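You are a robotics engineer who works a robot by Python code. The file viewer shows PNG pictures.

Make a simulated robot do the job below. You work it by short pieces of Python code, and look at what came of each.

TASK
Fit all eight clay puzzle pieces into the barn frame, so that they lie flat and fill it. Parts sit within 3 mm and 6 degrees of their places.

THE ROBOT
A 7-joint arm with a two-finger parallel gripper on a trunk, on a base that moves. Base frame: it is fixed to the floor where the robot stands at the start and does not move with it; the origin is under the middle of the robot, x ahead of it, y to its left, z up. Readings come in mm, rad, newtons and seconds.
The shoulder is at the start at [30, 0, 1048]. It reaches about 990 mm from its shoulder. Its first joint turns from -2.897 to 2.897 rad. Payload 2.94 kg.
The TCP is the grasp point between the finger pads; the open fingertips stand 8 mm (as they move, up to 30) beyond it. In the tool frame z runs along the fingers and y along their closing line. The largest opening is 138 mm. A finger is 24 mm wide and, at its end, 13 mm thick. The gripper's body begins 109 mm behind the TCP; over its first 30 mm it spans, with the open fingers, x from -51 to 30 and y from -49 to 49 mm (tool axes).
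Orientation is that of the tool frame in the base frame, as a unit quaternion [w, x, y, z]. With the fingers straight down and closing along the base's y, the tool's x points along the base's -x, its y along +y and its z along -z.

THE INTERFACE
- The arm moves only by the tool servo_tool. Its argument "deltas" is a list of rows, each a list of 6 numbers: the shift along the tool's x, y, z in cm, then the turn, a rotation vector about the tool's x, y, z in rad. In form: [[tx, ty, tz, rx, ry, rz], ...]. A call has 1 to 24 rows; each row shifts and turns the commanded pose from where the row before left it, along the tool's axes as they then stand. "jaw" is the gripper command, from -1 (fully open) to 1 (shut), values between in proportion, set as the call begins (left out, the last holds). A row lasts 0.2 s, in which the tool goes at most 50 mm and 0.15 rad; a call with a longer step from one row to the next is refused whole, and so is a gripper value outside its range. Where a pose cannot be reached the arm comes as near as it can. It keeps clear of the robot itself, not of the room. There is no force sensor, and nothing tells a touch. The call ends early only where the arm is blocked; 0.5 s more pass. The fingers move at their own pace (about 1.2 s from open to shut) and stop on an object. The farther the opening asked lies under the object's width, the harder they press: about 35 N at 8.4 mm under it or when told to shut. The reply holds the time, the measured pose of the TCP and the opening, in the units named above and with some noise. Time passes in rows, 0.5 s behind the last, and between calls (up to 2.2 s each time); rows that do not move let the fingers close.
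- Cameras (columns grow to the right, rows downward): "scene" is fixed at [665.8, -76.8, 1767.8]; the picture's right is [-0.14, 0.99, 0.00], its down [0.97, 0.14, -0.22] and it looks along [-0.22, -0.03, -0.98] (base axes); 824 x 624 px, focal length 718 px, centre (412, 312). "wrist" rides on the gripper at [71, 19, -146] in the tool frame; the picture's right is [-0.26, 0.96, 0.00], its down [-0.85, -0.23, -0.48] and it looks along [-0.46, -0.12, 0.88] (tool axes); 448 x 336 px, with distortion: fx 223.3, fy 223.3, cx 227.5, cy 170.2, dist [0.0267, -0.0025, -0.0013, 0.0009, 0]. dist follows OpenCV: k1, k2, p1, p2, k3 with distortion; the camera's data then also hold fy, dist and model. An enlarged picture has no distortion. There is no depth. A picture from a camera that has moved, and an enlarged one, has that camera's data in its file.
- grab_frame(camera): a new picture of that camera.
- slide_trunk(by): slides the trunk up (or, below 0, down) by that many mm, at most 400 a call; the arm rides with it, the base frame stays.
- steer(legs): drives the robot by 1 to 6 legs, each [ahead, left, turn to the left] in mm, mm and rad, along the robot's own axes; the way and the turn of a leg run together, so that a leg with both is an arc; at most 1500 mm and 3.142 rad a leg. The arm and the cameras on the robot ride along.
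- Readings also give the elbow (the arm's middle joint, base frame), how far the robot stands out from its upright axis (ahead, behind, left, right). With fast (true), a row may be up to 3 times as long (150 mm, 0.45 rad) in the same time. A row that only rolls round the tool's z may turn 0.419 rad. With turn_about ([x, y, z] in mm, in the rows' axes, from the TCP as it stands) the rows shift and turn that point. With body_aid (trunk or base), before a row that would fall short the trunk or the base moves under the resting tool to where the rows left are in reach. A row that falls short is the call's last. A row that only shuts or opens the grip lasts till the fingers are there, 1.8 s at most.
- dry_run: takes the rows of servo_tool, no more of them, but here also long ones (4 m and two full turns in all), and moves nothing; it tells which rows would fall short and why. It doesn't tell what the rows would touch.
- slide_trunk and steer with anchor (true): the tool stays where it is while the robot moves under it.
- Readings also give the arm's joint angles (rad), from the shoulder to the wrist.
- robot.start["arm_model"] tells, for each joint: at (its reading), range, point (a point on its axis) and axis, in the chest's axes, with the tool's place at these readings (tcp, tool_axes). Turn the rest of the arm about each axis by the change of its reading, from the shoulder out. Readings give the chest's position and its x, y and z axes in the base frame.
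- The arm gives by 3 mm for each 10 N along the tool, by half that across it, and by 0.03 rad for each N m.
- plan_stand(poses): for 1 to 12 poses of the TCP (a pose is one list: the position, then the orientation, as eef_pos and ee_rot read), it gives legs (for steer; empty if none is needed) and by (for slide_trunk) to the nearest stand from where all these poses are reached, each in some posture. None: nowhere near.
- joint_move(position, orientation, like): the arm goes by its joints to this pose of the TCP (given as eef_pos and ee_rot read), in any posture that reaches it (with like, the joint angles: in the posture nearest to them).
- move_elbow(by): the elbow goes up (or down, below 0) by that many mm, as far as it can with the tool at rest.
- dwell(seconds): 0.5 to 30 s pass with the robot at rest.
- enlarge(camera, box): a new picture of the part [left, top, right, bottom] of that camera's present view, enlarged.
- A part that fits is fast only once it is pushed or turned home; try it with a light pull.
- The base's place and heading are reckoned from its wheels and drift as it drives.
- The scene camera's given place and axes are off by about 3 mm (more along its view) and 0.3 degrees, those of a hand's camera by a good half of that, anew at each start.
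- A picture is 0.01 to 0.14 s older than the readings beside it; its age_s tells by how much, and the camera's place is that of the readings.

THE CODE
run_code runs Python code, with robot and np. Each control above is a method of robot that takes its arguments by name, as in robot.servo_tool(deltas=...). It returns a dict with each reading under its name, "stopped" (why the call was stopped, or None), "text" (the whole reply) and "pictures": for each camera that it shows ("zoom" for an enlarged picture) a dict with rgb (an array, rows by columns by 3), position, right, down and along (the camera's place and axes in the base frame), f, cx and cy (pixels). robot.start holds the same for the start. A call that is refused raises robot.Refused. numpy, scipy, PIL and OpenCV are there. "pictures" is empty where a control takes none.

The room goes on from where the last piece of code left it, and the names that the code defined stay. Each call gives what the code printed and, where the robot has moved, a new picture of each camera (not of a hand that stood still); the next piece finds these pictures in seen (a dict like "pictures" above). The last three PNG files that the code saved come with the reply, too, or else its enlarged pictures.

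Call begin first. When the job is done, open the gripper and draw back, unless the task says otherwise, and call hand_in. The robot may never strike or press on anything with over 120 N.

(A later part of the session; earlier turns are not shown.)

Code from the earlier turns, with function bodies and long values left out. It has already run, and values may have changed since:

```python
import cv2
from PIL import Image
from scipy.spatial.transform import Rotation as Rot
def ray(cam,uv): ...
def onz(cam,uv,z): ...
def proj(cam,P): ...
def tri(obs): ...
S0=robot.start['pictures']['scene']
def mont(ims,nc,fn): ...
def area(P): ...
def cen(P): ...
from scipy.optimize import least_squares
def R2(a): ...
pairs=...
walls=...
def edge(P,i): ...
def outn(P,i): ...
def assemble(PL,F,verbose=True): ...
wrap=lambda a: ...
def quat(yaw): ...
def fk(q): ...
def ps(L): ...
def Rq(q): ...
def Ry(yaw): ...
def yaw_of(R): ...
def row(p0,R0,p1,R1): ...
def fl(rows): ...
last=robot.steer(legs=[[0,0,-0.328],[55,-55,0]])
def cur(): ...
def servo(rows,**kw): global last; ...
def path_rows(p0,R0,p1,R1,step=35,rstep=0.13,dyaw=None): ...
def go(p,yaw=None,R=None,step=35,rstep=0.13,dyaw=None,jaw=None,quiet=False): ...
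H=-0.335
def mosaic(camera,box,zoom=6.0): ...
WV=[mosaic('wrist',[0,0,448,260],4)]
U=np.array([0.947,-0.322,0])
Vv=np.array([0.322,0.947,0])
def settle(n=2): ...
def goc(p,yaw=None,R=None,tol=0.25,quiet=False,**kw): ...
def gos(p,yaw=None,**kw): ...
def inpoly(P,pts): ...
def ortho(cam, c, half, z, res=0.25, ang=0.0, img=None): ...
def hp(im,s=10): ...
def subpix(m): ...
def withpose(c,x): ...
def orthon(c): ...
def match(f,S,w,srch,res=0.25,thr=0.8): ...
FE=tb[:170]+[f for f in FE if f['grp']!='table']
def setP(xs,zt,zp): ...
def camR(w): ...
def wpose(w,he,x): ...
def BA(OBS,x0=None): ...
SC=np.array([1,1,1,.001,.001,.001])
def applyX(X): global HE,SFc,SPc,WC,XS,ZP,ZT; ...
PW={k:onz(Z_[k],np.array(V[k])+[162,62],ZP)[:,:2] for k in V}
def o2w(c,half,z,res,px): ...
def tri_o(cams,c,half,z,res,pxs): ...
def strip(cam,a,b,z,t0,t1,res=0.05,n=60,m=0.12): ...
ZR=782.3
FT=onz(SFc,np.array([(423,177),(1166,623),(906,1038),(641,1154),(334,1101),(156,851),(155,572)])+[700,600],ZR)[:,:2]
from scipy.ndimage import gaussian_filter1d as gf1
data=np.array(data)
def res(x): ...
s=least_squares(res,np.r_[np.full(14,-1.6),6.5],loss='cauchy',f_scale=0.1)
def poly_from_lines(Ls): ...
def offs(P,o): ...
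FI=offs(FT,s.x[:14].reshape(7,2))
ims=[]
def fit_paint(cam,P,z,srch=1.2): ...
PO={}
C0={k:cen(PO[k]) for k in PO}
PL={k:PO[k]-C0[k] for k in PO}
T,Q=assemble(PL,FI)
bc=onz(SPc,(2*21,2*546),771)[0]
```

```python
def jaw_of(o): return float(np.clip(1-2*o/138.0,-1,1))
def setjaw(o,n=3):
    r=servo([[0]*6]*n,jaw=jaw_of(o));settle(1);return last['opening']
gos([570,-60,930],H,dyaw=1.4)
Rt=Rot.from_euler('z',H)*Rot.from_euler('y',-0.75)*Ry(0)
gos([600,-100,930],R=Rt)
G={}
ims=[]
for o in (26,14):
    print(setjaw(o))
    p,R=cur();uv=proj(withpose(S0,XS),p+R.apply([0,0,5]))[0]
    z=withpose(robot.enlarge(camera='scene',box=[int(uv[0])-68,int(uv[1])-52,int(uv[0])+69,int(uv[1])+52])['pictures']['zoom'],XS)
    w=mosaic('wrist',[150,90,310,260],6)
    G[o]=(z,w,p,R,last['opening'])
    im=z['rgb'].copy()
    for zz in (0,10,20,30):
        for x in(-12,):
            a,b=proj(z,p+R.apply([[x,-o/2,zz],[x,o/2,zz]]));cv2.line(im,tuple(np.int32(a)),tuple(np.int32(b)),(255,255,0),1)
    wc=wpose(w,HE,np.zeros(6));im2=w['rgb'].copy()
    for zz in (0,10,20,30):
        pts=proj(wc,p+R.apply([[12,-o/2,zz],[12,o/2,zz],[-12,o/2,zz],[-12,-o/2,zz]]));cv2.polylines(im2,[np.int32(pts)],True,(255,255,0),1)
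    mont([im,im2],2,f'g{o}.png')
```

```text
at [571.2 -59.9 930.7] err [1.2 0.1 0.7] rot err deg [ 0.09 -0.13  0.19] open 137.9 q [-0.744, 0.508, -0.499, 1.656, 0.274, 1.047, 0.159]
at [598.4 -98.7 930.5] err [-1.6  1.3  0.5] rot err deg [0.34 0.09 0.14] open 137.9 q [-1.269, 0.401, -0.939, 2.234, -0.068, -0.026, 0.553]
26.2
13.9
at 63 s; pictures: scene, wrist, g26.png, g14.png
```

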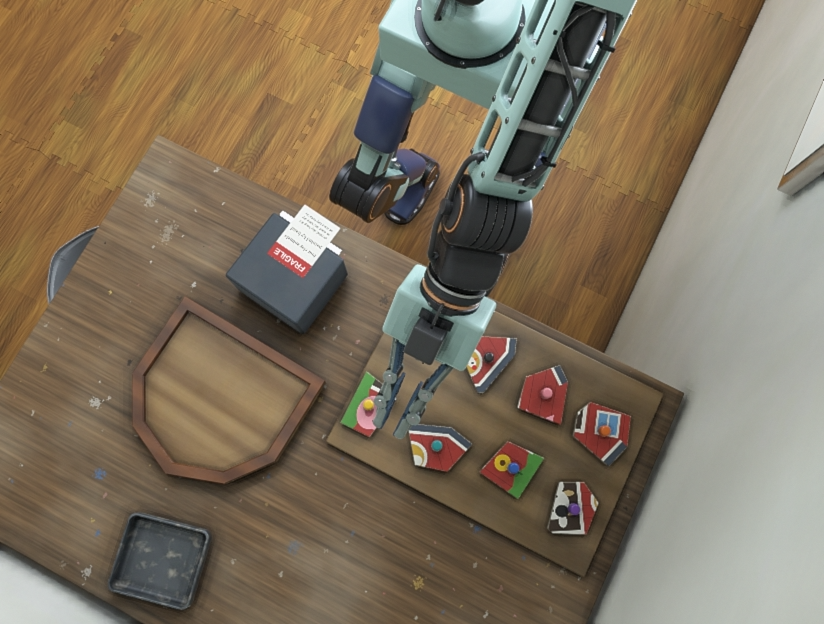

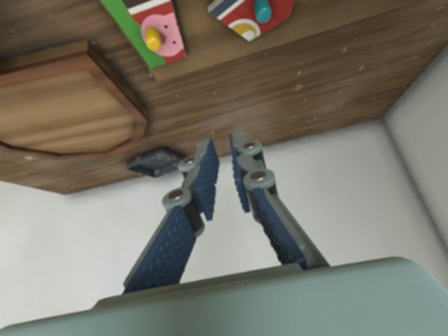

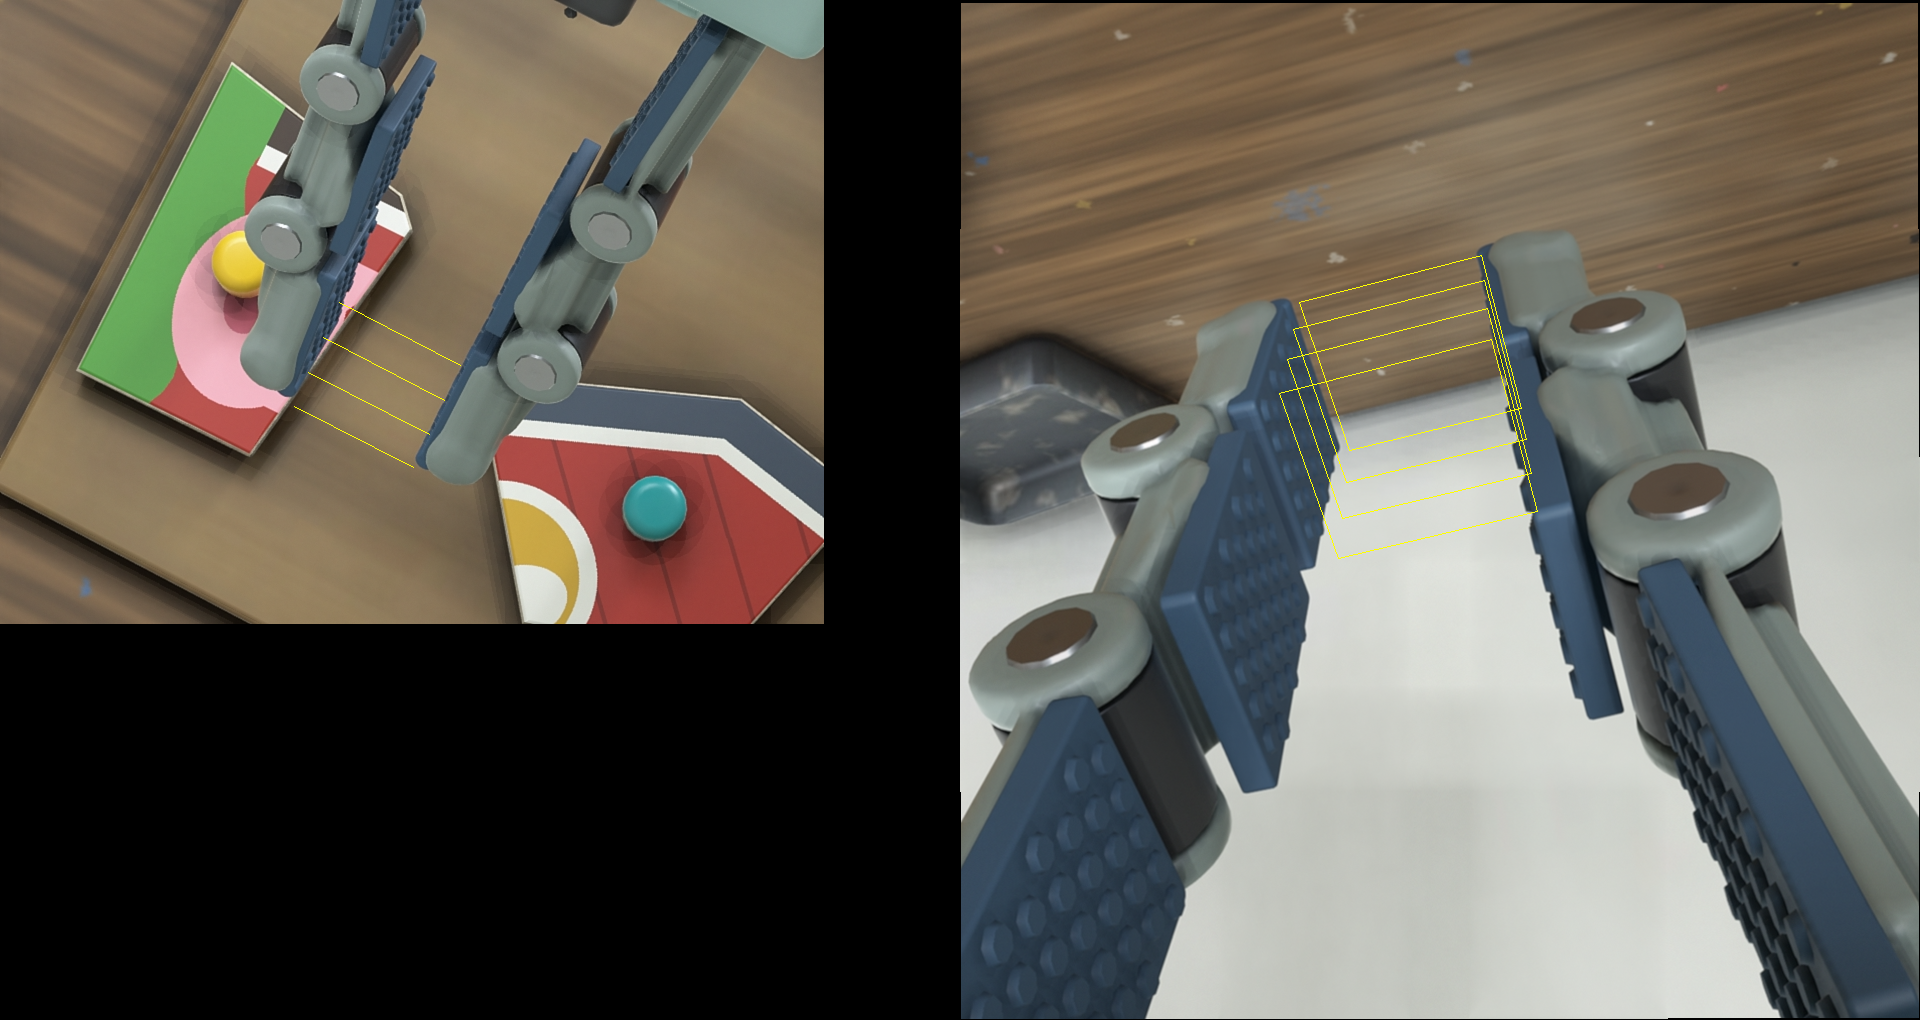

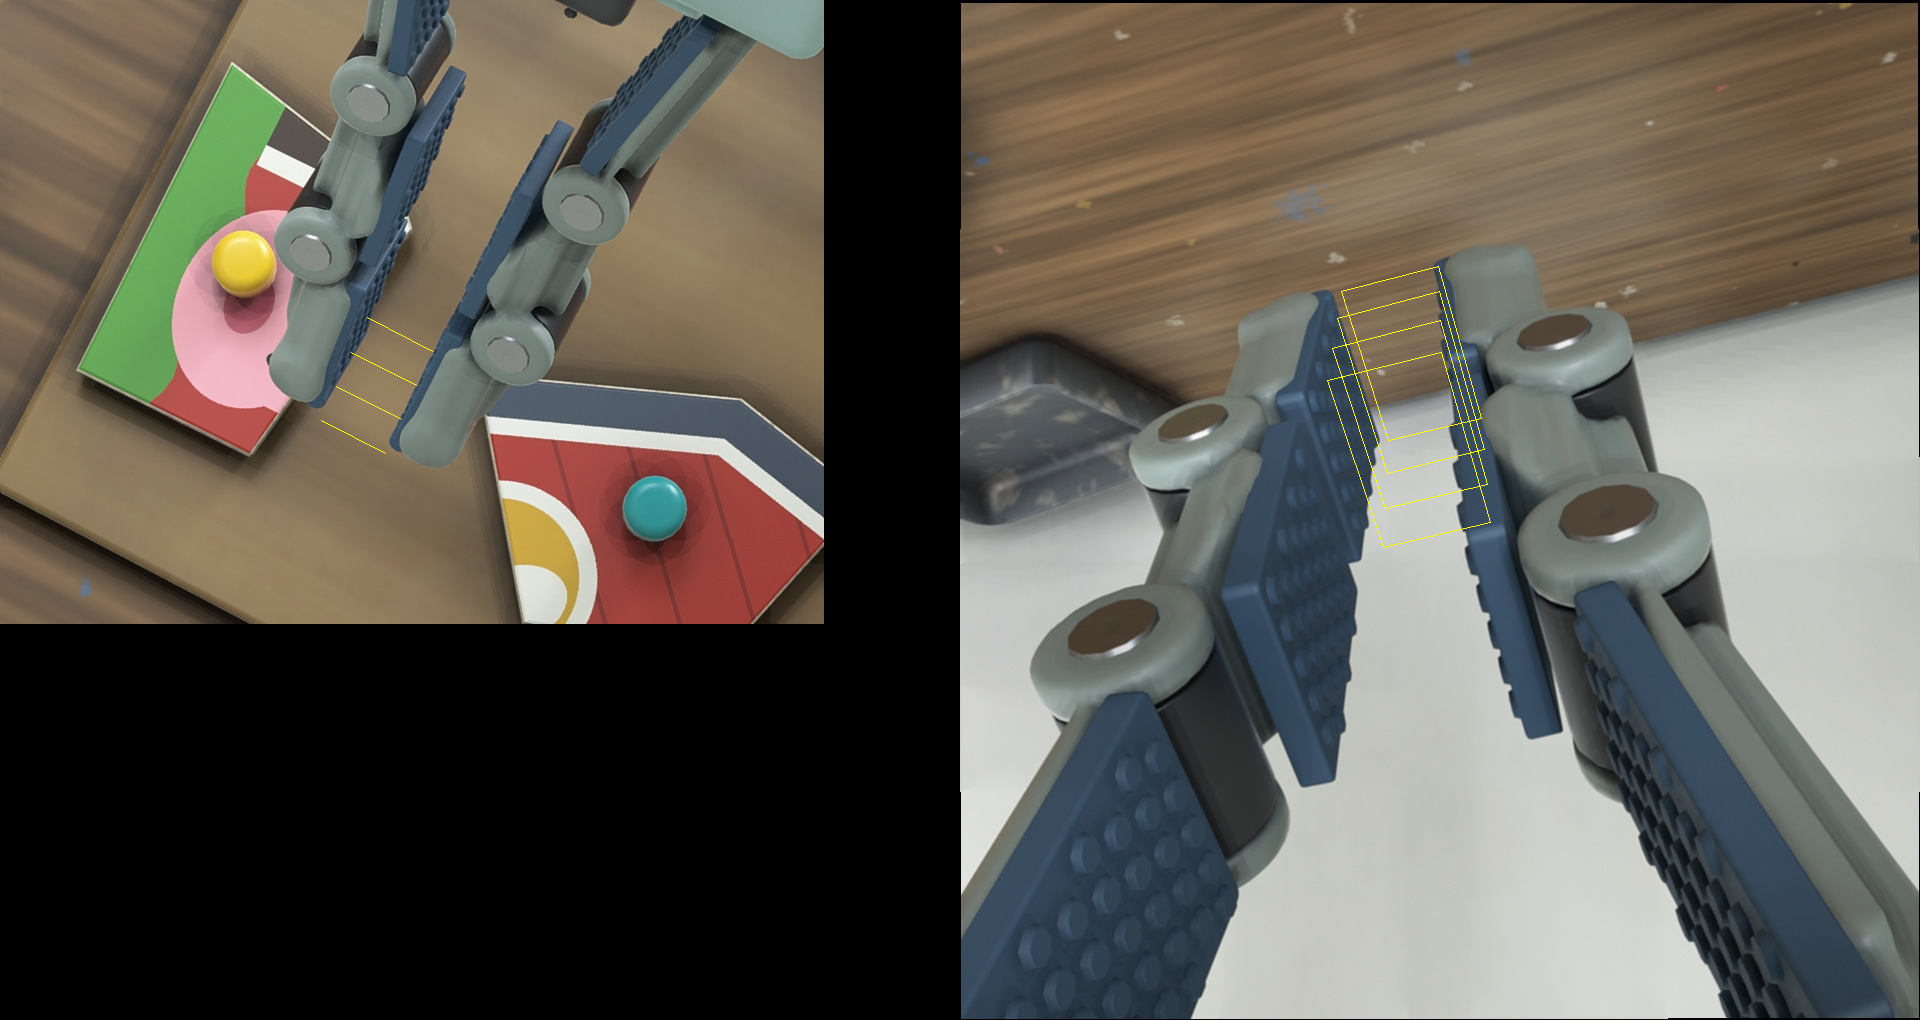

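```python
gos([570,-60,930],H)
print(tri_o([SPc,WC[0],WC[1],WC[3],WC[4],WC[6]],bc,12,771,.06,[(195,180),(169,165),(163,170),(165,177),(204,159),(213,159)]))
# plane sweep on the board's grain
def sweep(c,half,cams,zs):
    out=[]
    for z in zs:
        ims=[hp(ortho(w,c,half,z,0.3),14)[15:-15,15:-15].ravel() for w in cams]
        C=np.corrcoef(ims);out.append(C[np.triu_indices(len(cams),1)].mean())
    return np.array(out)
zs=np.arange(764,774,0.5)
for c in [(540,-60),(570,10),(520,-120),(610,110)]:
    cams=[w for w in [SPc]+WC[4:] if (lambda u:100<u[0]<w['rgb'].shape[1]-100 and 100<u[1]<w['rgb'].shape[0]-100)(proj(w,[*c,769])[0])]
    s=sweep(c,16,cams,zs);print(c,len(cams),zs[np.argmax(s)],s.max())
zs=np.arange(771,781,0.5)
for c in [(600,-350),(570,-300),(640,-390),(560,-400)]:
    s=sweep(c,30,[SFc]+WC[:4],zs);print(c,zs[np.argmax(s)],s.max())
ims=[]
for w,k in [(WC[3],'teal'),(WC[1],'yellow'),(WC[3],'yellow'),(WC[4],'purple'),(WC[6],'purple'),(WC[7],'yellow')]:
    u=proj(w,[*C0[k],775])[0];ims.append(cv2.warpAffine(w['rgb'],np.array([[2.5,0,300-2.5*u[0]],[0,2.5,300-2.5*u[1]]]),(600,600),flags=cv2.INTER_CUBIC))
mont(ims,3,'a.png')
```

```text
at [570.  -59.2 928.9] err [ 0.   0.8 -1.1] rot err deg [ 0.26  0.19 -0.26] open 13.9 q [-0.681, 0.494, -0.415, 1.653, 0.229, 1.045, 0.197]
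(array([ 641.3 , -193.1 ,  768.63]), np.float64(0.931696749256389))
(540, -60) 5 769.5 0.9582914346611572
(570, 10) 5 769.5 0.9726442067654985
(520, -120) 4 769.5 0.9479112631472258
(610, 110) 4 773.0 0.8825229835514713
(600, -350) 775.5 0.9489445285707069
(570, -300) 777.5 0.9511518478375958
(640, -390) 775.5 0.9668105068091399
(560, -400) 775.5 0.9206323368370117
at 65 s; pictures: scene, wrist, a.png
```

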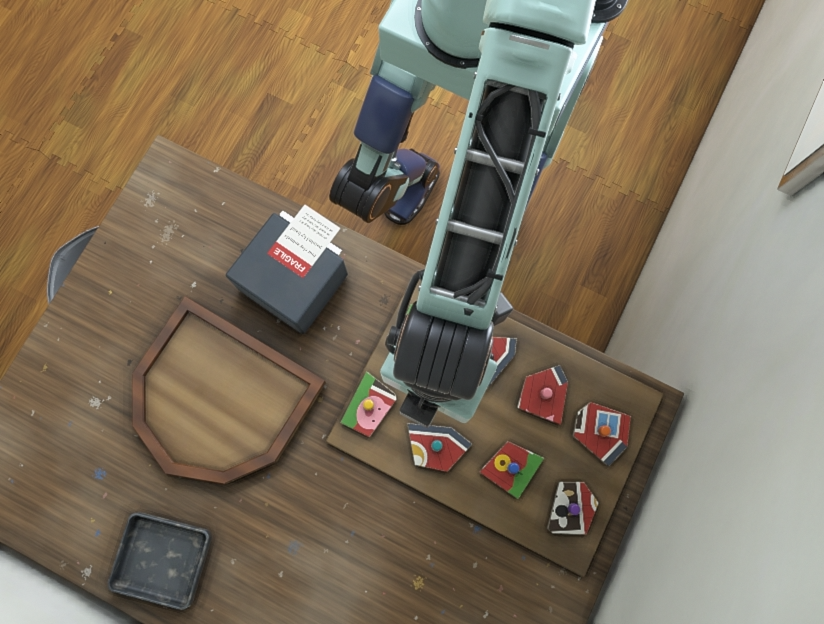

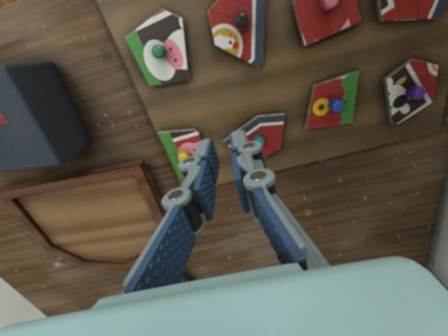

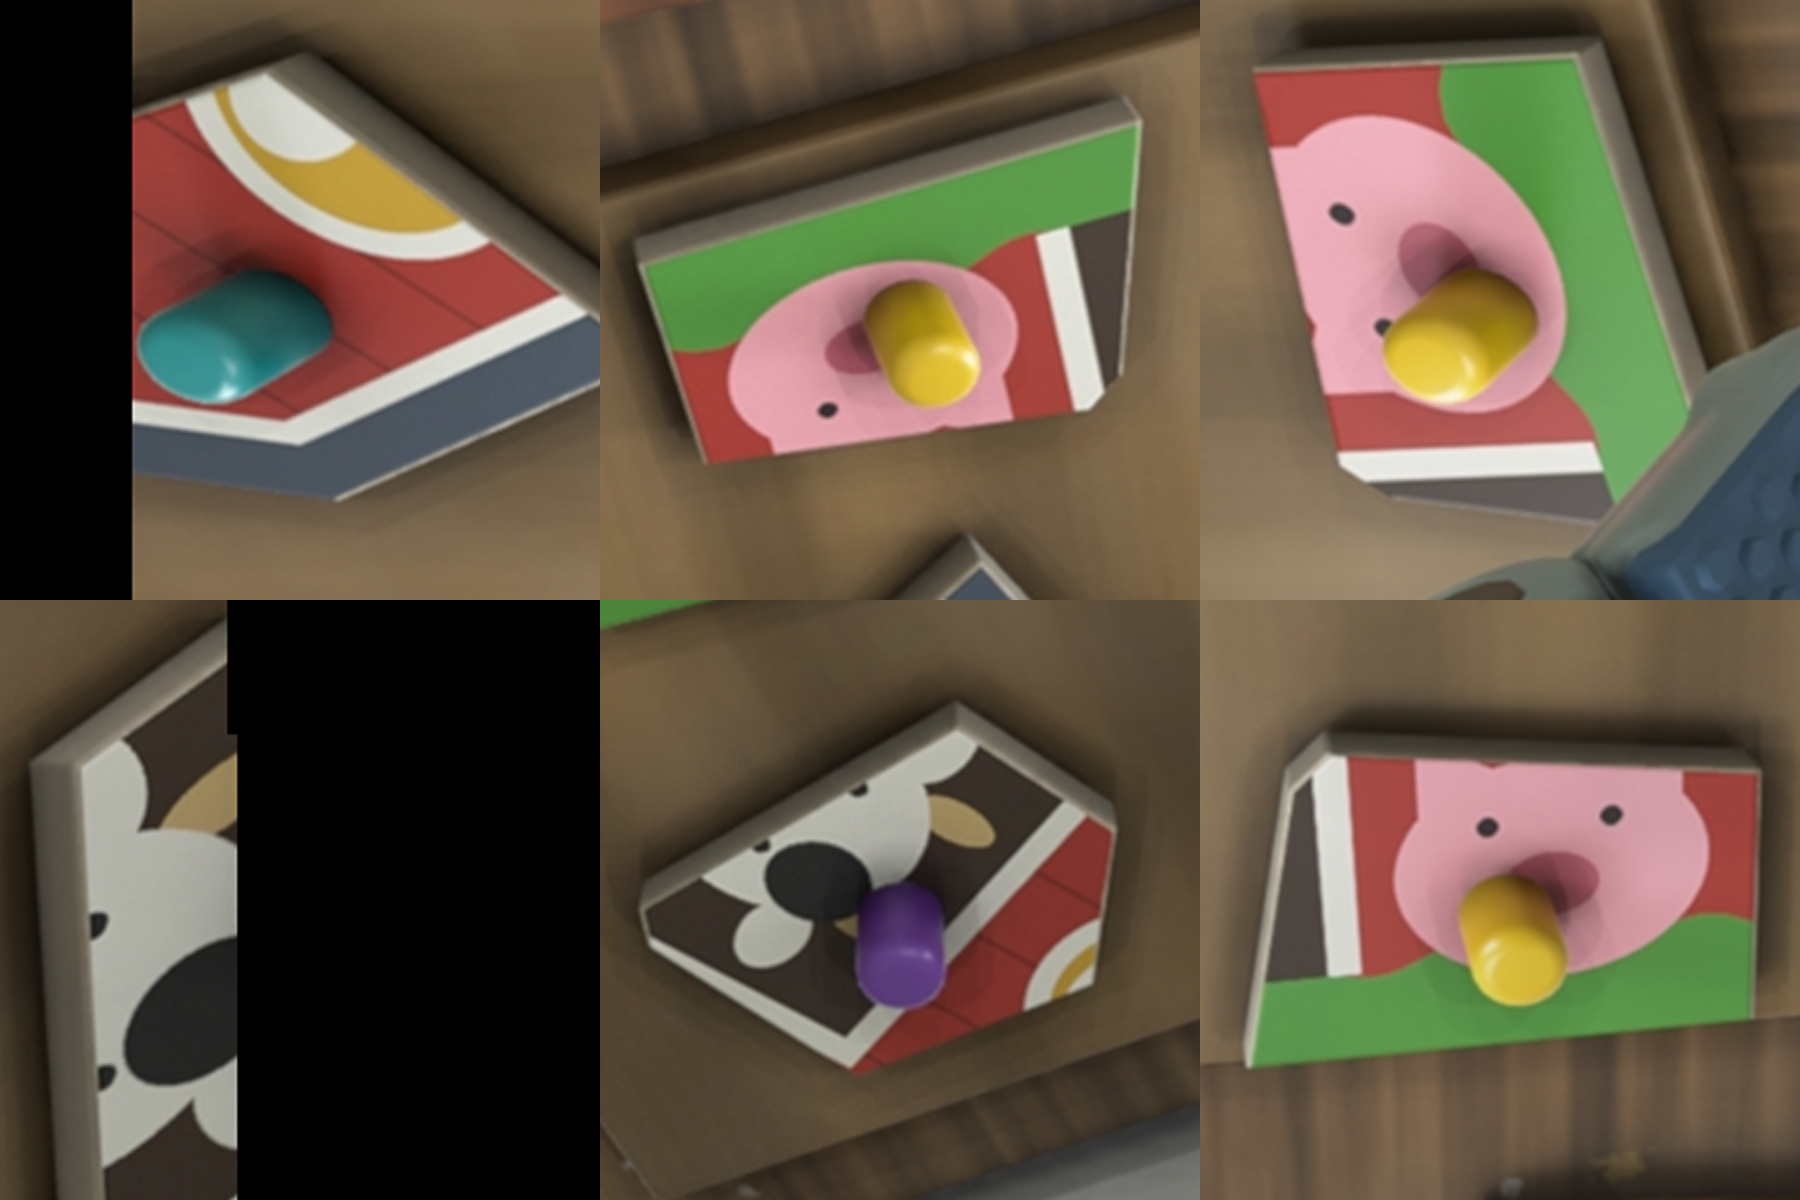

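```python
ts=[];Rs=[]
for w in WV:
    R=Rq(w['rot']);ts.append(R.inv().apply(w['position']-w['tcp']));Rs.append((R.inv()*Rot.from_matrix(camR(w))))
print(np.array(ts));Rhe0=Rot.from_quat([r.as_quat() for r in Rs]).mean()
print(np.array([(r*Rhe0.inv()).as_rotvec()*1000 for r in Rs]))
the=np.mean(ts,0)+Rhe0.apply(HE[:3]);Rhe=Rhe0*Rot.from_rotvec(HE[3:]);print(the)
def tool_of(w):
    R=Rot.from_matrix(camR(w))*Rhe.inv();return w['position']-R.apply(the),R
TF=[f for f in FE if f['grp']=='table']
def locate(w,feats=None,verbose=False):
    w=wpose(orthon(w),HE,np.zeros(6));feats=feats or TF
    w0=w;x=np.zeros(6)
    for srch,thr in((4,0.8),(1.2,0.85)):
        ob=[(f['P'],uv) for f in feats for uv in [match(f,f['Sc'],w,srch,thr=thr)] if uv is not None]
        P=np.array([o[0] for o in ob]);uv=np.array([o[1] for o in ob]);sg=w['f']/3000
        def res(x):
            r=((proj(withpose(w0,x*SC),P)-uv)/sg).ravel();return np.r_[np.sign(r)*np.sqrt(2*np.log1p(r*r/2)),x/[1.5,1.5,1.5,4,4,4]]
        s=least_squares(res,x);x=s.x;w=withpose(w0,x*SC)
    w['n']=len(ob);w['dx']=x;w['med']=np.median(np.abs(proj(w,P)-uv))
    if verbose: print('locate',len(ob),x,w['med'])
    return w
def truetool(zoom=3):
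    w=locate(mosaic('wrist',[0,0,448,214],zoom));p,R=tool_of(w);return p,R,w
gos([600,-340,930],H);gos([600,-340,870],H)
def rep(tag):
    p,R,w=truetool();pm,Rm=cur()
    print(tag,'true',p-[600,-340,870],np.degrees((R*Ry(H).inv()).as_rotvec()),'read',pm-[600,-340,870],np.degrees((Rm*Ry(H).inv()).as_rotvec()),w['n'],round(w['med'],2))
def nudge(d,rz=0,n=1,tail=2):
    p,R=cur();dl=R.inv().apply(d)/10/n
    r=servo([[*dl,0,0,-rz/n]]*n);settle(tail);return r
rep('start')
for d in [(0.5,0,0),(0.5,0,0),(0.5,0,0),(-0.5,0,0),(-0.5,0,0),(0,0.5,0),(0,0.5,0),(0,0,-2),(0,0,-2),(0,0,-2)]:
    nudge(np.array(d,float));rep(str(d))
```

```text
[[  71.18   18.2  -144.3 ]
 [  71.38   18.85 -143.95]
 [  69.39   19.79 -144.83]
 [  70.17   21.   -146.42]
 [  70.69   17.61 -145.35]
 [  70.02   18.24 -145.07]
 [  71.04   20.1  -144.76]
 [  70.84   20.09 -144.7 ]]
[[ 0.36  0.61 -1.31]
 [ 0.16  0.68 -0.06]
 [-0.38 -0.58  1.21]
 [ 0.38 -0.76 -0.02]
 [-1.72 -1.23 -1.2 ]
 [ 0.32  0.67  0.14]
 [-0.37  0.16  0.85]
 [ 1.25  0.45  0.4 ]]
[  70.48   21.51 -145.35]
at [ 602.2 -338.4  928.9] err [ 2.2  1.6 -1.1] rot err deg [ 0.04  0.23 -0.14] open 13.9 q [-0.134, 0.75, -0.435, 1.234, 0.311, 1.225, -0.298]
at [ 601.6 -343.   867.6] err [ 1.6 -3.  -2.4] rot err deg [-0.02 -0.11  0.31] open 13.9 q [-0.138, 0.819, -0.435, 1.304, 0.354, 1.096, -0.34]
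start true [ 0.84 -1.83 -1.59] [-0.02  0.02  0.29] read [ 1.6 -3.  -2.1] [-0.02 -0.11  0.31] 39 0.07
(0.5, 0, 0) true [ 0.83 -1.83 -0.53] [-0.02  0.02  0.3 ] read [ 0.2 -1.9 -0.3] [-0.02 -0.11  0.31] 40 0.05
(0.5, 0, 0) true [ 1.83 -1.65 -0.6 ] [-0.02  0.02  0.29] read [ 2.8 -0.7 -0.4] [-0.02 -0.11  0.31] 40 0.06
(0.5, 0, 0) true [ 1.81 -1.7  -0.57] [-0.01  0.02  0.3 ] read [ 2.8 -0.7 -0.4] [-0.02 -0.11  0.31] 40 0.04
(-0.5, 0, 0) true [ 1.31 -1.66 -0.19] [-0.01  0.03  0.3 ] read [ 1.6 -0.8  0.3] [-0.02 -0.11  0.31] 40 0.04
(-0.5, 0, 0) true [ 0.27 -1.77  0.82] [-0.01  0.02  0.3 ] read [ 0.5 -1.1  1.3] [-0.02 -0.11  0.31] 39 0.04
(0, 0.5, 0) true [ 0.32 -1.8   0.81] [-0.01  0.03  0.29] read [ 0.5 -1.1  1.3] [-0.02 -0.11  0.31] 40 0.06
(0, 0.5, 0) true [ 0.15 -0.78  0.82] [-0.02  0.02  0.3 ] read [-0.4 -0.2  0.5] [-0.02 -0.11  0.31] 40 0.05
(0, 0, -2) true [ 0.14 -0.78 -1.24] [-0.02  0.02  0.29] read [ 1.1 -0.5 -1.9] [-0.02 -0.11  0.31] 40 0.06
(0, 0, -2) true [ 0.28 -1.76 -3.26] [-0.01  0.03  0.29] read [-0.2 -0.3 -3. ] [-0.02 -0.11  0.31] 39 0.06
(0, 0, -2) true [ 0.25 -1.76 -5.27] [-0.01  0.03  0.29] read [-0.6 -1.7 -5.5] [-0.02 -0.11  0.31] 37 0.05
at 80 s; pictures: scene, wrist, 517_zoom.png, 518_zoom.png, 519_zoom.png
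```

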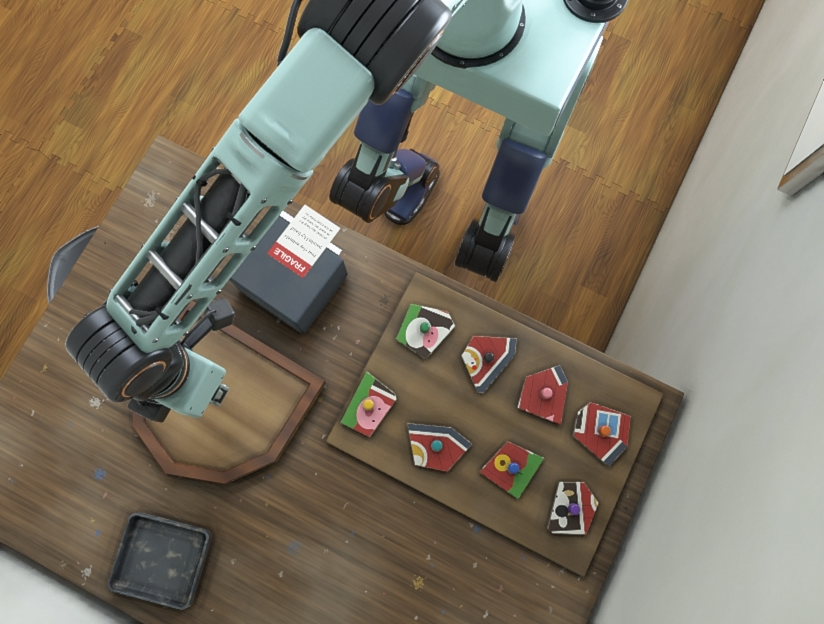

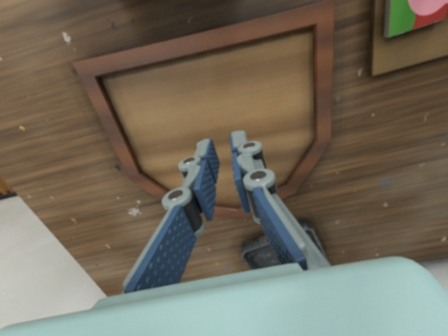

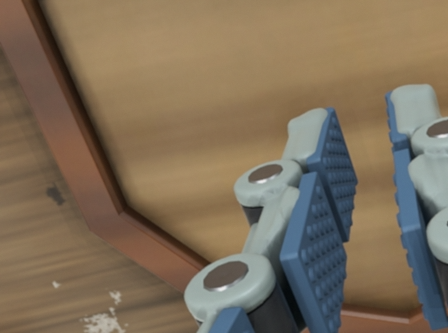

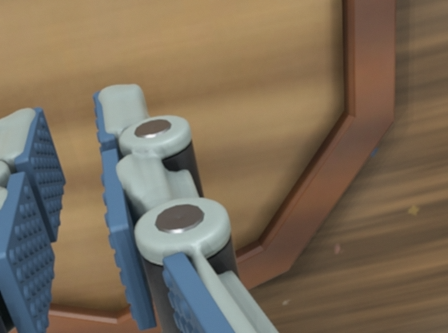

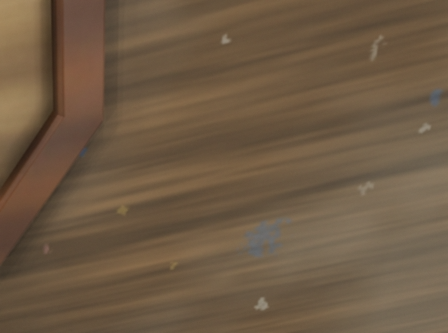

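```python
GA=np.radians(9.3);GB=np.array([[np.cos(GA),np.sin(GA),0],[-np.sin(GA),np.cos(GA),0],[0,0,1]])
pp,RR,_=truetool()
for d,rz in [((1,0,0),0),((1,0,0),0),((-1,0,0),0),((-1,0,0),0),((0,1,0),0),((0,-1,0),0),((0,0,1),0),((0,0,-1),0),((0,0,-10),0),((0,0,0),0.5),((0,0,0),-0.5),((0,0,0),-0.5),((5,0,0),0),((0,5,0),0),((0,0,10),0)]:
    nudge(np.array(d,float)@GB,np.radians(rz));p,R,w=truetool()
    print(d,rz,'moved',GB@(p-pp),np.degrees((R*RR.inv()).as_rotvec()),'abs',GB@p,w['n']);pp,RR=p,R
Image.fromarray(w['rgb']).save('a.png')
```

```text
(1, 0, 0) 0 moved [1.04 1.01 0.01] [-0.01  0.01  0.  ] abs [ 538.17 -433.29  864.74] 38
(1, 0, 0) 0 moved [ 0.97 -0.03 -0.04] [ 0.   -0.01  0.  ] abs [ 539.14 -433.31  864.7 ] 39
(-1, 0, 0) 0 moved [0.03 0.01 0.04] [-0.01  0.01 -0.01] abs [ 539.17 -433.3   864.74] 39
(-1, 0, 0) 0 moved [-1.01  0.01 -0.99] [ 0.  0. -0.] abs [ 538.16 -433.29  863.75] 38
(0, 1, 0) 0 moved [-1.    1.03  0.01] [-0. -0.  0.] abs [ 537.17 -432.26  863.76] 38
(0, -1, 0) 0 moved [-0.07 -1.01 -0.04] [ 0.   -0.01  0.  ] abs [ 537.1  -433.28  863.72] 38
(0, 0, 1) 0 moved [ 0.01 -0.01  2.03] [ 0. -0.  0.] abs [ 537.11 -433.29  865.74] 38
(0, 0, -1) 0 moved [-0.01  0.04 -1.07] [ 0.    0.02 -0.  ] abs [ 537.1  -433.25  864.67] 38
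(0, 0, -10) 0 moved [ 0.75  0.03 -9.75] [-0.   -0.01 -0.  ] abs [ 537.85 -433.22  854.92] 34
(0, 0, 0) 0.5 moved [-0.01  0.02  0.03] [-0.01 -0.01  0.51] abs [ 537.84 -433.21  854.95] 35
(0, 0, 0) -0.5 moved [-0.01  0.04 -0.03] [-0.02 -0.01 -0.51] abs [ 537.83 -433.16  854.92] 34
(0, 0, 0) -0.5 moved [ 0.01  0.02 -0.03] [-0.01 -0.01 -0.5 ] abs [ 537.83 -433.14  854.89] 34
(5, 0, 0) 0 moved [ 4.03 -0.07 -1.05] [ 0.02  0.01 -0.  ] abs [ 541.87 -433.21  853.85] 35
(0, 5, 0) 0 moved [-0.07  5.06  0.95] [ 0.   -0.02  0.01] abs [ 541.8  -428.15  854.8 ] 32
(0, 0, 10) 0 moved [-0.13  0.09  9.59] [ 0.01  0.02 -0.  ] abs [ 541.67 -428.06  864.39] 39
at 96 s; pictures: scene, wrist, a.png
```

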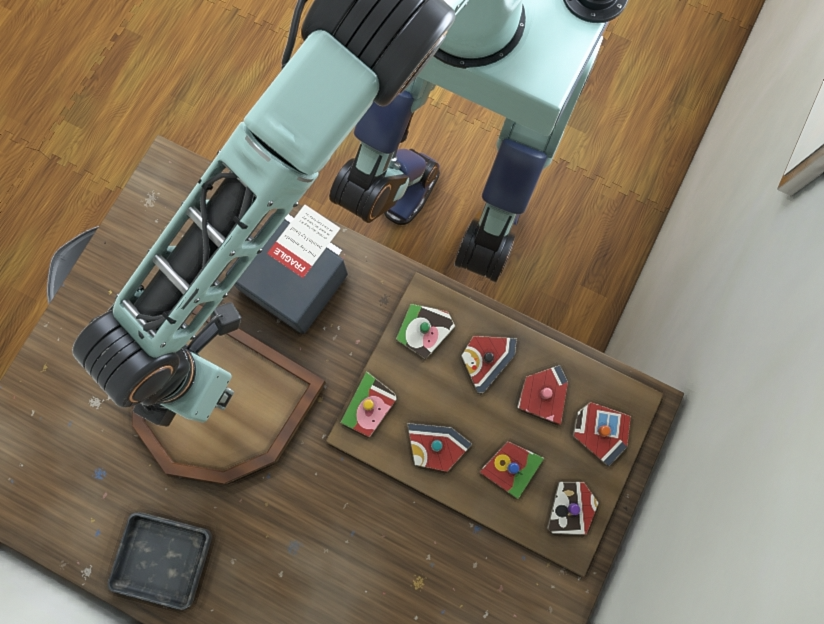

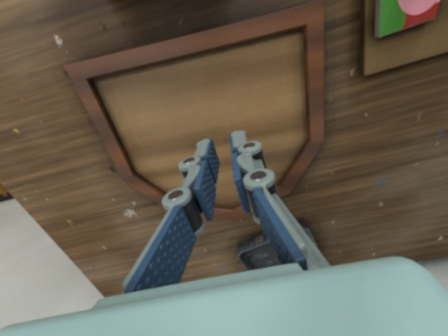

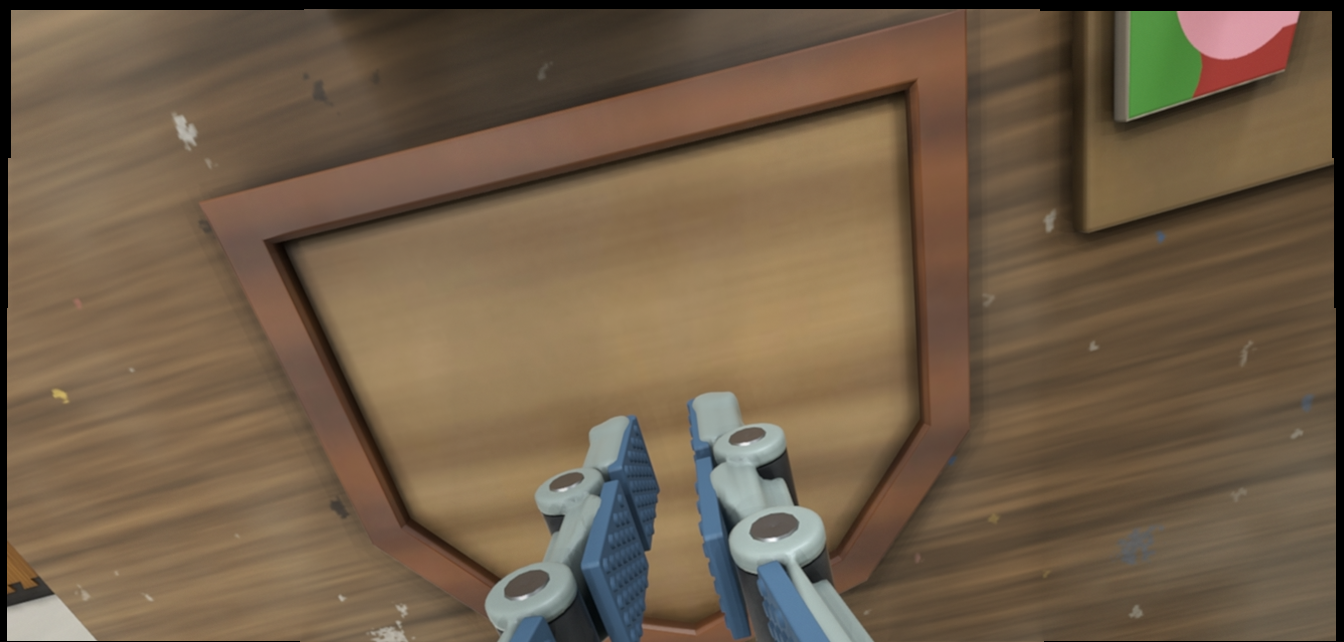

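```python
ZP=778.53;ZPL=784.55
def P3(p): return np.c_[np.atleast_2d(p),np.zeros(len(np.atleast_2d(p)))]
def sample(cam,pose,pts,nrm,s):
    c,R=pose
    L=pts[:,None,:]+s[None,:,None]*nrm[:,None,:]
    uv=proj(cam,c+R.apply(P3(L.reshape(-1,2)))).reshape(len(pts),-1,2).astype(np.float32)
    return cv2.remap(cam['rgb'].astype(np.float32),uv[...,0],uv[...,1],cv2.INTER_CUBIC)
def knob_ok(cam,pose,pts,m=1.3):
    c,R=pose;cl=R.inv().apply(cam['position']-c)
    tip=-cl[:2]*16/(cl[2]-16);u=np.clip(pts@tip/max(tip@tip,1e-9),0,1)
    return np.linalg.norm(pts-u[:,None]*tip,axis=1)>7.7+m
FPOLY=np.array([(385,275),(262,310),(250,385),(160,410),(155,480),(185,520),(150,585),(55,660),(60,760),(-90,1020),(900,1020),(790,620),(765,500),(690,450),(682,320),(600,295),(585,230),(465,245),(470,330),(385,350)],float)
FN=(FPOLY-[G[14][1]['cx'],G[14][1]['cy']])/G[14][1]['f']
FN26=FN+np.where(np.isin(np.arange(len(FN)),[0,19])[:,None],0,np.where((np.arange(len(FN))<10)[:,None],[-0.05,0.012],[0.05,-0.012]));FN26[[17,18]]=FN[[17,18]]+[0,-0.01]
def finger_ok(cam,W3,wide=False):
    if cam.get('kind')!='wrist': return np.ones(len(W3),bool)
    n=(proj(cam,W3)-[cam['cx'],cam['cy']])/cam['f']
    return inpoly((FN26 if wide else FN)*1000,n*1000)<-4
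EP={};POSE0={k:(np.r_[C0[k],ZP],Rot.identity()) for k in C0}
for k in C0:
    im=ortho(SPc,C0[k],52,ZP,0.2).astype(np.float32);b=cv2.GaussianBlur(im,(0,0),1.2)
    gy,gx=np.gradient(b,axis=0),np.gradient(b,axis=1)
    Jxx,Jyy,Jxy=[cv2.GaussianBlur((u*v).sum(2),(0,0),2) for u,v in((gx,gx),(gy,gy),(gx,gy))]
    coh=np.sqrt((Jxx-Jyy)**2+4*Jxy**2)/(Jxx+Jyy+1e-6);th=0.5*np.arctan2(2*Jxy,Jxx-Jyy)
    e=cv2.Canny(b.astype(np.uint8),14,28,L2gradient=True)>0
    ys,xs=np.nonzero(e&(coh>0.85));pts=np.stack([(ys-260)*.2,(xs-260)*.2],1);nrm=np.stack([np.sin(th[ys,xs]),np.cos(th[ys,xs])],1)
    ok=(inpoly(PL[k],pts)>2.0)&knob_ok(SPc,POSE0[k],pts,1.8);pts,nrm=pts[ok],nrm[ok]
    _,ii=np.unique(np.round(pts/1.2),axis=0,return_index=True);pts,nrm=pts[ii],nrm[ii];bd=np.zeros(len(pts),bool)
    Pp=offs(PL[k],-0.58)
    for i in range(len(Pp)):
        a,b_=edge(Pp,i);L=np.linalg.norm(b_-a);ss=np.arange(2,L-2,1.2)/L
        pts=np.r_[pts,a+ss[:,None]*(b_-a)];nrm=np.r_[nrm,np.tile(outn(Pp,i),(len(ss),1))];bd=np.r_[bd,np.ones(len(ss),bool)]
    EP[k]=(pts,nrm,bd)
DS=0.06;S_T=np.arange(-16,17)*DS
def template(k,cam,pose,wide=False):
    pts,nrm,bd=EP[k];ok=knob_ok(cam,pose,pts)&finger_ok(cam,pose[0]+pose[1].apply(P3(pts)),wide)
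    t=sample(cam,pose,pts,nrm,S_T)
    wt=np.where(bd[:,None],(S_T<0.36)[None,:],True).astype(float)
    t=t-(t*wt[...,None]).sum(1,keepdims=True)/wt.sum(1)[:,None,None];t*=wt[...,None]
    ok&=np.sqrt((t**2).sum((1,2))/wt.sum(1))>7
    return t,wt,ok
TM={k:template(k,SPc,POSE0[k]) for k in C0}
def fit_piece(k,cam,pose,tm=None,flat=True,wide=False,srchs=(2.5,1.2,0.6,0.4),prior=(1.5,0.03),verbose=True,mask=None):
    pts,nrm,bd=EP[k];t,wt,ok0=tm or TM[k];pose0=pose
    for S in srchs:
        m=int(S/DS);s=np.arange(-16-m,17+m)*DS
        W3=pose[0]+pose[1].apply(P3(pts))
        ok=ok0&knob_ok(cam,pose,pts)&finger_ok(cam,W3,wide)
        if mask is not None: ok&=mask(W3)
        I=sample(cam,pose,pts,nrm,s);Wn=np.lib.stride_tricks.sliding_window_view(I,33,axis=1).transpose(0,1,3,2)
        w4=wt[:,None,:,None];Wn=(Wn-(Wn*w4).sum(2,keepdims=True)/w4.sum(2,keepdims=True))*w4
        ni=np.sqrt((Wn**2).sum((2,3)))+1e-6;nt=np.sqrt((t**2).sum((1,2)))[:,None]+1e-6
        cc=(Wn*t[:,None]).sum((2,3))/ni/nt;cc=np.where((ni/nt>0.3)&(ni/nt<2.5),cc,cc-0.3)
        j=cc.argmax(1);ar=np.arange(len(j));ok&=(j>0)&(j<2*m)&(cc[ar,j]>0.9);j=np.clip(j,1,2*m-1)
        c0,c1,c2=cc[ar,j-1],cc[ar,j],cc[ar,j+1];d=(j-m+np.clip((c0-c2)/(2*(c0-2*c1+c2)-1e-9),-.5,.5))*DS
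        Wp=pose[0]+pose[1].apply(P3(pts+d[:,None]*nrm))[...];Wp=Wp[ok];D=Wp-cam['position'];p_,n_=pts[ok],nrm[ok]
        sg=np.where(bd[ok],0.1,0.06)*max(1,S*2)
        def mk(x):
            if flat: return (np.r_[pose[0][:2]+x[:2],pose[0][2]],Rot.from_rotvec([0,0,x[2]/50])*pose[1])
            return (pose[0]+x[:3],Rot.from_rotvec(x[3:]/50)*pose[1])
        def res(x,raw=False):
            c,R=mk(x);o=R.inv().apply(cam['position']-c);dl=R.inv().apply(D);q=o[:2]-dl[:,:2]*(o[2]/dl[:,2:3])
            r=((q-p_)*n_).sum(1)
            if raw: return r
            r=r/sg;r=np.sign(r)*np.sqrt(2*np.log1p(r*r/2))
            if flat: return r
            return np.r_[r,(c[2]-pose0[0][2])/prior[0],(R*pose0[1].inv()).as_rotvec()[:2]/prior[1]]
        sol=least_squares(res,np.zeros(3 if flat else 6));r=res(sol.x,True);pose=mk(sol.x)
    if verbose: print(f'  {k}: n={ok.sum()} med={np.median(np.abs(r)):.3f} c={pose[0]} ang={np.degrees(pyaw(pose)):.2f} tilt={ptilt(pose)}')
    fit_piece.n=ok.sum();fit_piece.med=np.median(np.abs(r));fit_piece.pts=Wp
    return pose
def pyaw(pose): m=pose[1].as_matrix();return np.arctan2(m[1,0]-m[0,1],m[0,0]+m[1,1])
def ptilt(pose): n=pose[1].apply([0,0,1]);return np.degrees([-n[1],n[0]])
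for k,j in [('teal',4),('teal',7),('pink',5),('blue',4),('black',5),('green',5)]:
    print(k,C0[k],len(EP[k][0]));w=dict(WC[j]);w['kind']='x'
    fit_piece(k,w,(POSE0[k][0]+[1,-1,0],Rot.identity()));fit_piece(k,w,POSE0[k],flat=False)
# layout with shared gaps
def poly_at(k,x): return PL[k]@R2(x[2]).T+x[:2]
def gaps(TT):
    Qq={k:poly_at(k,TT[k]) for k in TT};gp={};gw={}
    for a,i,b,j in pairs:
        if a in Qq and b in Qq:
            a0,a1=edge(Qq[a],i);b0,b1=edge(Qq[b],j);n=(outn(Qq[a],i)-outn(Qq[b],j))/2
            gp[a,b]=np.array([(b1-a0)@n,(b0-a1)@n])
    for a,i,j in walls:
        if a in Qq: gw[a,j]=np.array([(FI[j]-p)@outn(FI,j) for p in edge(Qq[a],i)])
    return gp,gw
ks=list(T)
def res(x):
    gp,gw=gaps({k:np.r_[x[2*i:2*i+2],T[k][2]] for i,k in enumerate(ks)})
    return np.r_[np.exp(-np.concatenate(list(gp.values()))/0.4),np.exp(-(np.concatenate(list(gw.values()))+0.15)/0.4)]
s=least_squares(res,np.concatenate([T[k][:2] for k in ks]));TG={k:np.r_[s.x[2*i:2*i+2],wrap(T[k][2])] for i,k in enumerate(ks)}
print({k:TG[k][:2]-T[k][:2] for k in ks});print(gaps(TG))
S0c=withpose(S0,XS)
for uv in [(780,187),(823,80),(786,194),(823,172)]:
    d=ray(S0c,uv)[0];P=S0c['position']+d*(425-S0c['position']@Vv)/(d@Vv);print('picture',P@U,P[2])
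print('box',tri([(SFc,(1078+700,262+600)),(WC[2],(2*195,2*(716-520)))]))
```

```text
teal [627.18 -44.57] 721
  teal: n=581 med=0.057 c=[627.21 -44.55 778.53] ang=-0.02 tilt=[-0.  0.]
  teal: n=577 med=0.058 c=[627.41 -44.55 777.96] ang=-0.03 tilt=[-0.22  0.15]
teal [627.18 -44.57] 721
  teal: n=604 med=0.046 c=[627.19 -44.57 778.53] ang=0.00 tilt=[-0.  0.]
  teal: n=603 med=0.046 c=[627.24 -44.78 777.86] ang=0.01 tilt=[-0.25 -0.1 ]
pink [536.99  93.43] 558
  pink: n=504 med=0.034 c=[537.01  93.42 778.53] ang=-0.01 tilt=[-0.  0.]
  pink: n=503 med=0.035 c=[537.    93.41 778.26] ang=-0.02 tilt=[0.2  0.15]
blue [642.01  59.88] 579
  blue: n=406 med=0.045 c=[642.02  59.89 778.53] ang=-0.01 tilt=[-0.  0.]
  blue: n=407 med=0.043 c=[642.07  59.94 778.43] ang=-0.05 tilt=[-0.22  0.09]
black [499.52   9.93] 766
  black: n=629 med=0.028 c=[499.53   9.94 778.53] ang=0.01 tilt=[-0.  0.]
  black: n=627 med=0.026 c=[499.51   9.88 778.36] ang=0.02 tilt=[-0.05 -0.04]
green [470.46 -82.31] 556
  green: n=431 med=0.033 c=[470.47 -82.35 778.53] ang=0.01 tilt=[-0.  0.]
  green: n=432 med=0.035 c=[470.45 -82.4  778.45] ang=0.03 tilt=[ 0.02 -0.06]
{'green': array([-0.69,  0.32]), 'black': array([0.73, 0.05]), 'pink': array([-0.37, -0.69]), 'orange': array([0.34, 0.66]), 'yellow': array([-0.99, -0.36]), 'teal': array([ 0.38, -0.6 ]), 'blue': array([-0.36,  0.98]), 'purple': array([-0.07,  0.  ])}
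({('blue', 'green'): array([0.78, 0.91]), ('blue', 'orange'): array([0.77, 0.71]), ('green', 'orange'): array([1.27, 1.27]), ('green', 'purple'): array([0.76, 0.84]), ('green', 'yellow'): array([0.93, 0.89]), ('yellow', 'purple'): array([0.79, 1.15]), ('yellow', 'pink'): array([0.76, 0.74]), ('orange', 'black'): array([0.75, 0.73]), ('orange', 'purple'): array([0.94, 0.86]), ('pink', 'teal'): array([0.73, 0.82]), ('pink', 'purple'): array([1.04, 0.96]), ('purple', 'black'): array([0.88, 0.93]), ('purple', 'teal'): array([0.81, 0.78]), ('black', 'teal'): array([0.7 , 0.85])}, {('blue', 0): array([0.61, 0.53]), ('green', 0): array([0.68, 0.73]), ('yellow', 0): array([0.52, 0.54]), ('blue', 1): array([0.66, 0.61]), ('orange', 1): array([0.73, 0.72]), ('orange', 2): array([0.76, 0.78]), ('black', 2): array([0.74, 0.76]), ('black', 3): array([0.66, 0.58]), ('black', 4): array([0.88, 0.87]), ('teal', 4): array([0.53, 0.61]), ('teal', 5): array([0.75, 0.72]), ('pink', 5): array([0.82, 0.84]), ('pink', 6): array([0.65, 0.71]), ('yellow', 6): array([0.73, 0.67])})
picture 82.2990155203962 833.9343701125225
picture -106.12232260296365 825.5516425099793
picture 109.61454802918094 868.8529928730424
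picture 120.90208462249929 963.0423141456149
box (array([ 497.75, -251.07,  831.16]), [array([-0.35, -0.37]), array([-0.01, -0.47])])
at 96 s; pictures: none, as the robot has not moved
```

```python
PF={k:[f for f in FE if f['grp']==k] for k in C0}
remaining=list(C0)
def look(zoom=3,piece=True):
    feats=TF+[f for k in remaining for f in PF[k]]
    w=locate(mosaic('wrist',[0,0,448,214],zoom),feats);p,R=tool_of(w)
    z=None
    if piece:
        z=mosaic('wrist',[160,92,294,198],6)
        for kk in('position','right','down','along'): z[kk]=w[kk]
    return p,R,w,z
def move_rel(d,rv=(0,0,0),R=None,step=10,tail=2):
    R=R if R is not None else cur()[1]
    d=np.array(d,float);n=int(max(1,np.ceil(np.linalg.norm(d)/step)))
    rows=path_rows(np.zeros(3),R,d,Rot.from_rotvec(rv)*R,step=step,rstep=0.1)
    r=servo(rows);settle(tail);return r
TIP=29.5
def tip_of(p,R): return p+R.apply([0,0,TIP])
def tiltrv(R): 
    z=R.apply([0,0,-1]);return np.array([z[1],-z[0],0])
def hover(k,yaw,dyaw=None):
    p,R=cur()
    if p[2]<858: go([p[0],p[1],865],R=R,quiet=True,step=20)
    if dyaw is None: dyaw=wrap(yaw-H)-wrap(yaw_of(cur()[1])-H)
    gos([*C0[k],865],yaw,dyaw=dyaw,jaw=jaw_of(27),quiet=True)
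    gos([*C0[k],835],yaw,step=15,quiet=True)
    for it in range(4):
        p,R,w,z=look()
        pose=fit_piece(k,z,POSE0[k],wide=True)
        e=pose[0]-tip_of(p,R);tl=tiltrv(R)
        print('hover tip',tip_of(p,R),'knob-tip',e,'tilt',np.degrees(tl),'n',w['n'],'open',last['opening'])
        if np.degrees(np.abs(tl)).max()>0.45 and it<2: move_rel([e[0],e[1],0],tl,R);continue
        break
    return p,R,w,z,pose
p,R,w,z,pose=hover('blue',H-0.8)
Image.fromarray(z['rgb']).save('a.png')
```

```text
blue: n=186 med=0.020 c=[642.12  59.8  778.53] ang=0.03 tilt=[-0.  0.]
hover tip [641.73  60.19 804.87] knob-tip [  0.39  -0.39 -26.34] tilt [ 0.19 -0.05  0.  ] n 25 open 26.9
at 101 s; pictures: scene, wrist, a.png
```

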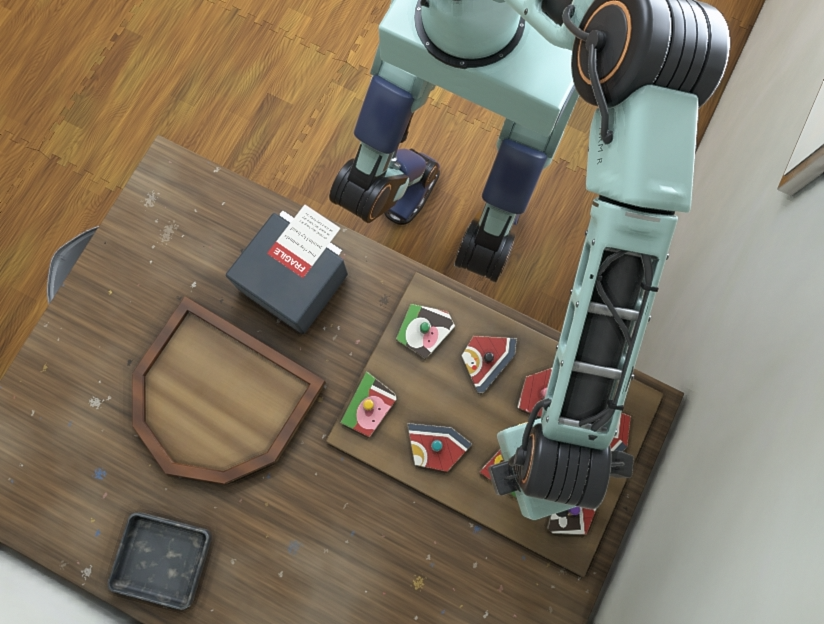

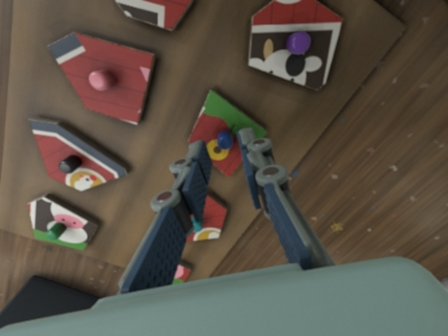

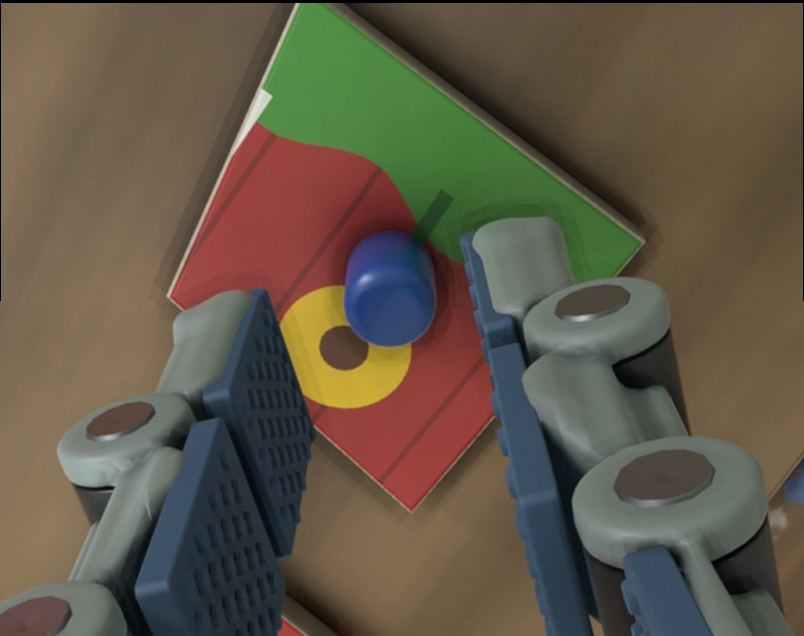

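```python
def descend(k,p,R,pose,ztip=782.0):
    e=pose[0]-tip_of(p,R);move_rel([e[0],e[1],ztip-tip_of(p,R)[2]],R=R,step=6)
    p,R,w,z=look();pose=fit_piece(k,z,pose,wide=True)
    e=pose[0]-tip_of(p,R);print('down tip',tip_of(p,R),'knob-tip (tool axes)',R.inv().apply(e),'n',w['n'])
    return p,R,w,z,pose
p,R,w,z,pose=descend('blue',p,R,pose)
Image.fromarray(z['rgb']).save('a.png')
print(last['text'])
```

```text
blue: n=139 med=0.017 c=[642.11  59.83 778.53] ang=0.04 tilt=[-0.  0.]
down tip [643.24  59.1  781.8 ] knob-tip (tool axes) [ 1.14 -0.71  3.27] n 20
time_s: 102.5
eef_pos: [642.6, 58.9, 812.0]
ee_rot: [0.001, 0.537, 0.844, -0.001]
opening: 26.9
joint angles: [-0.901, 0.923, -0.557, 1.344, 0.515, 1.018, 1.052]
elbow: [326.6, 69.8, 1242.5]
joints allow a turn about the tool's z of: [2.269, -4.887]
trunk travel left (down, up): [-268.0, 185.0]
robot x, y, heading: [35.7, -68.2, -0.335]
stands out: [588.0, 283.0, 410.0, 283.0]
chest position: [35.0, -69.9, 1047.8]
chest axes: [[0.9449, -0.3273, 0.0], [0.3273, 0.9449, 0.0], [0.0, 0.0, 1.0]]
at 103 s; pictures: scene, wrist, a.png
```

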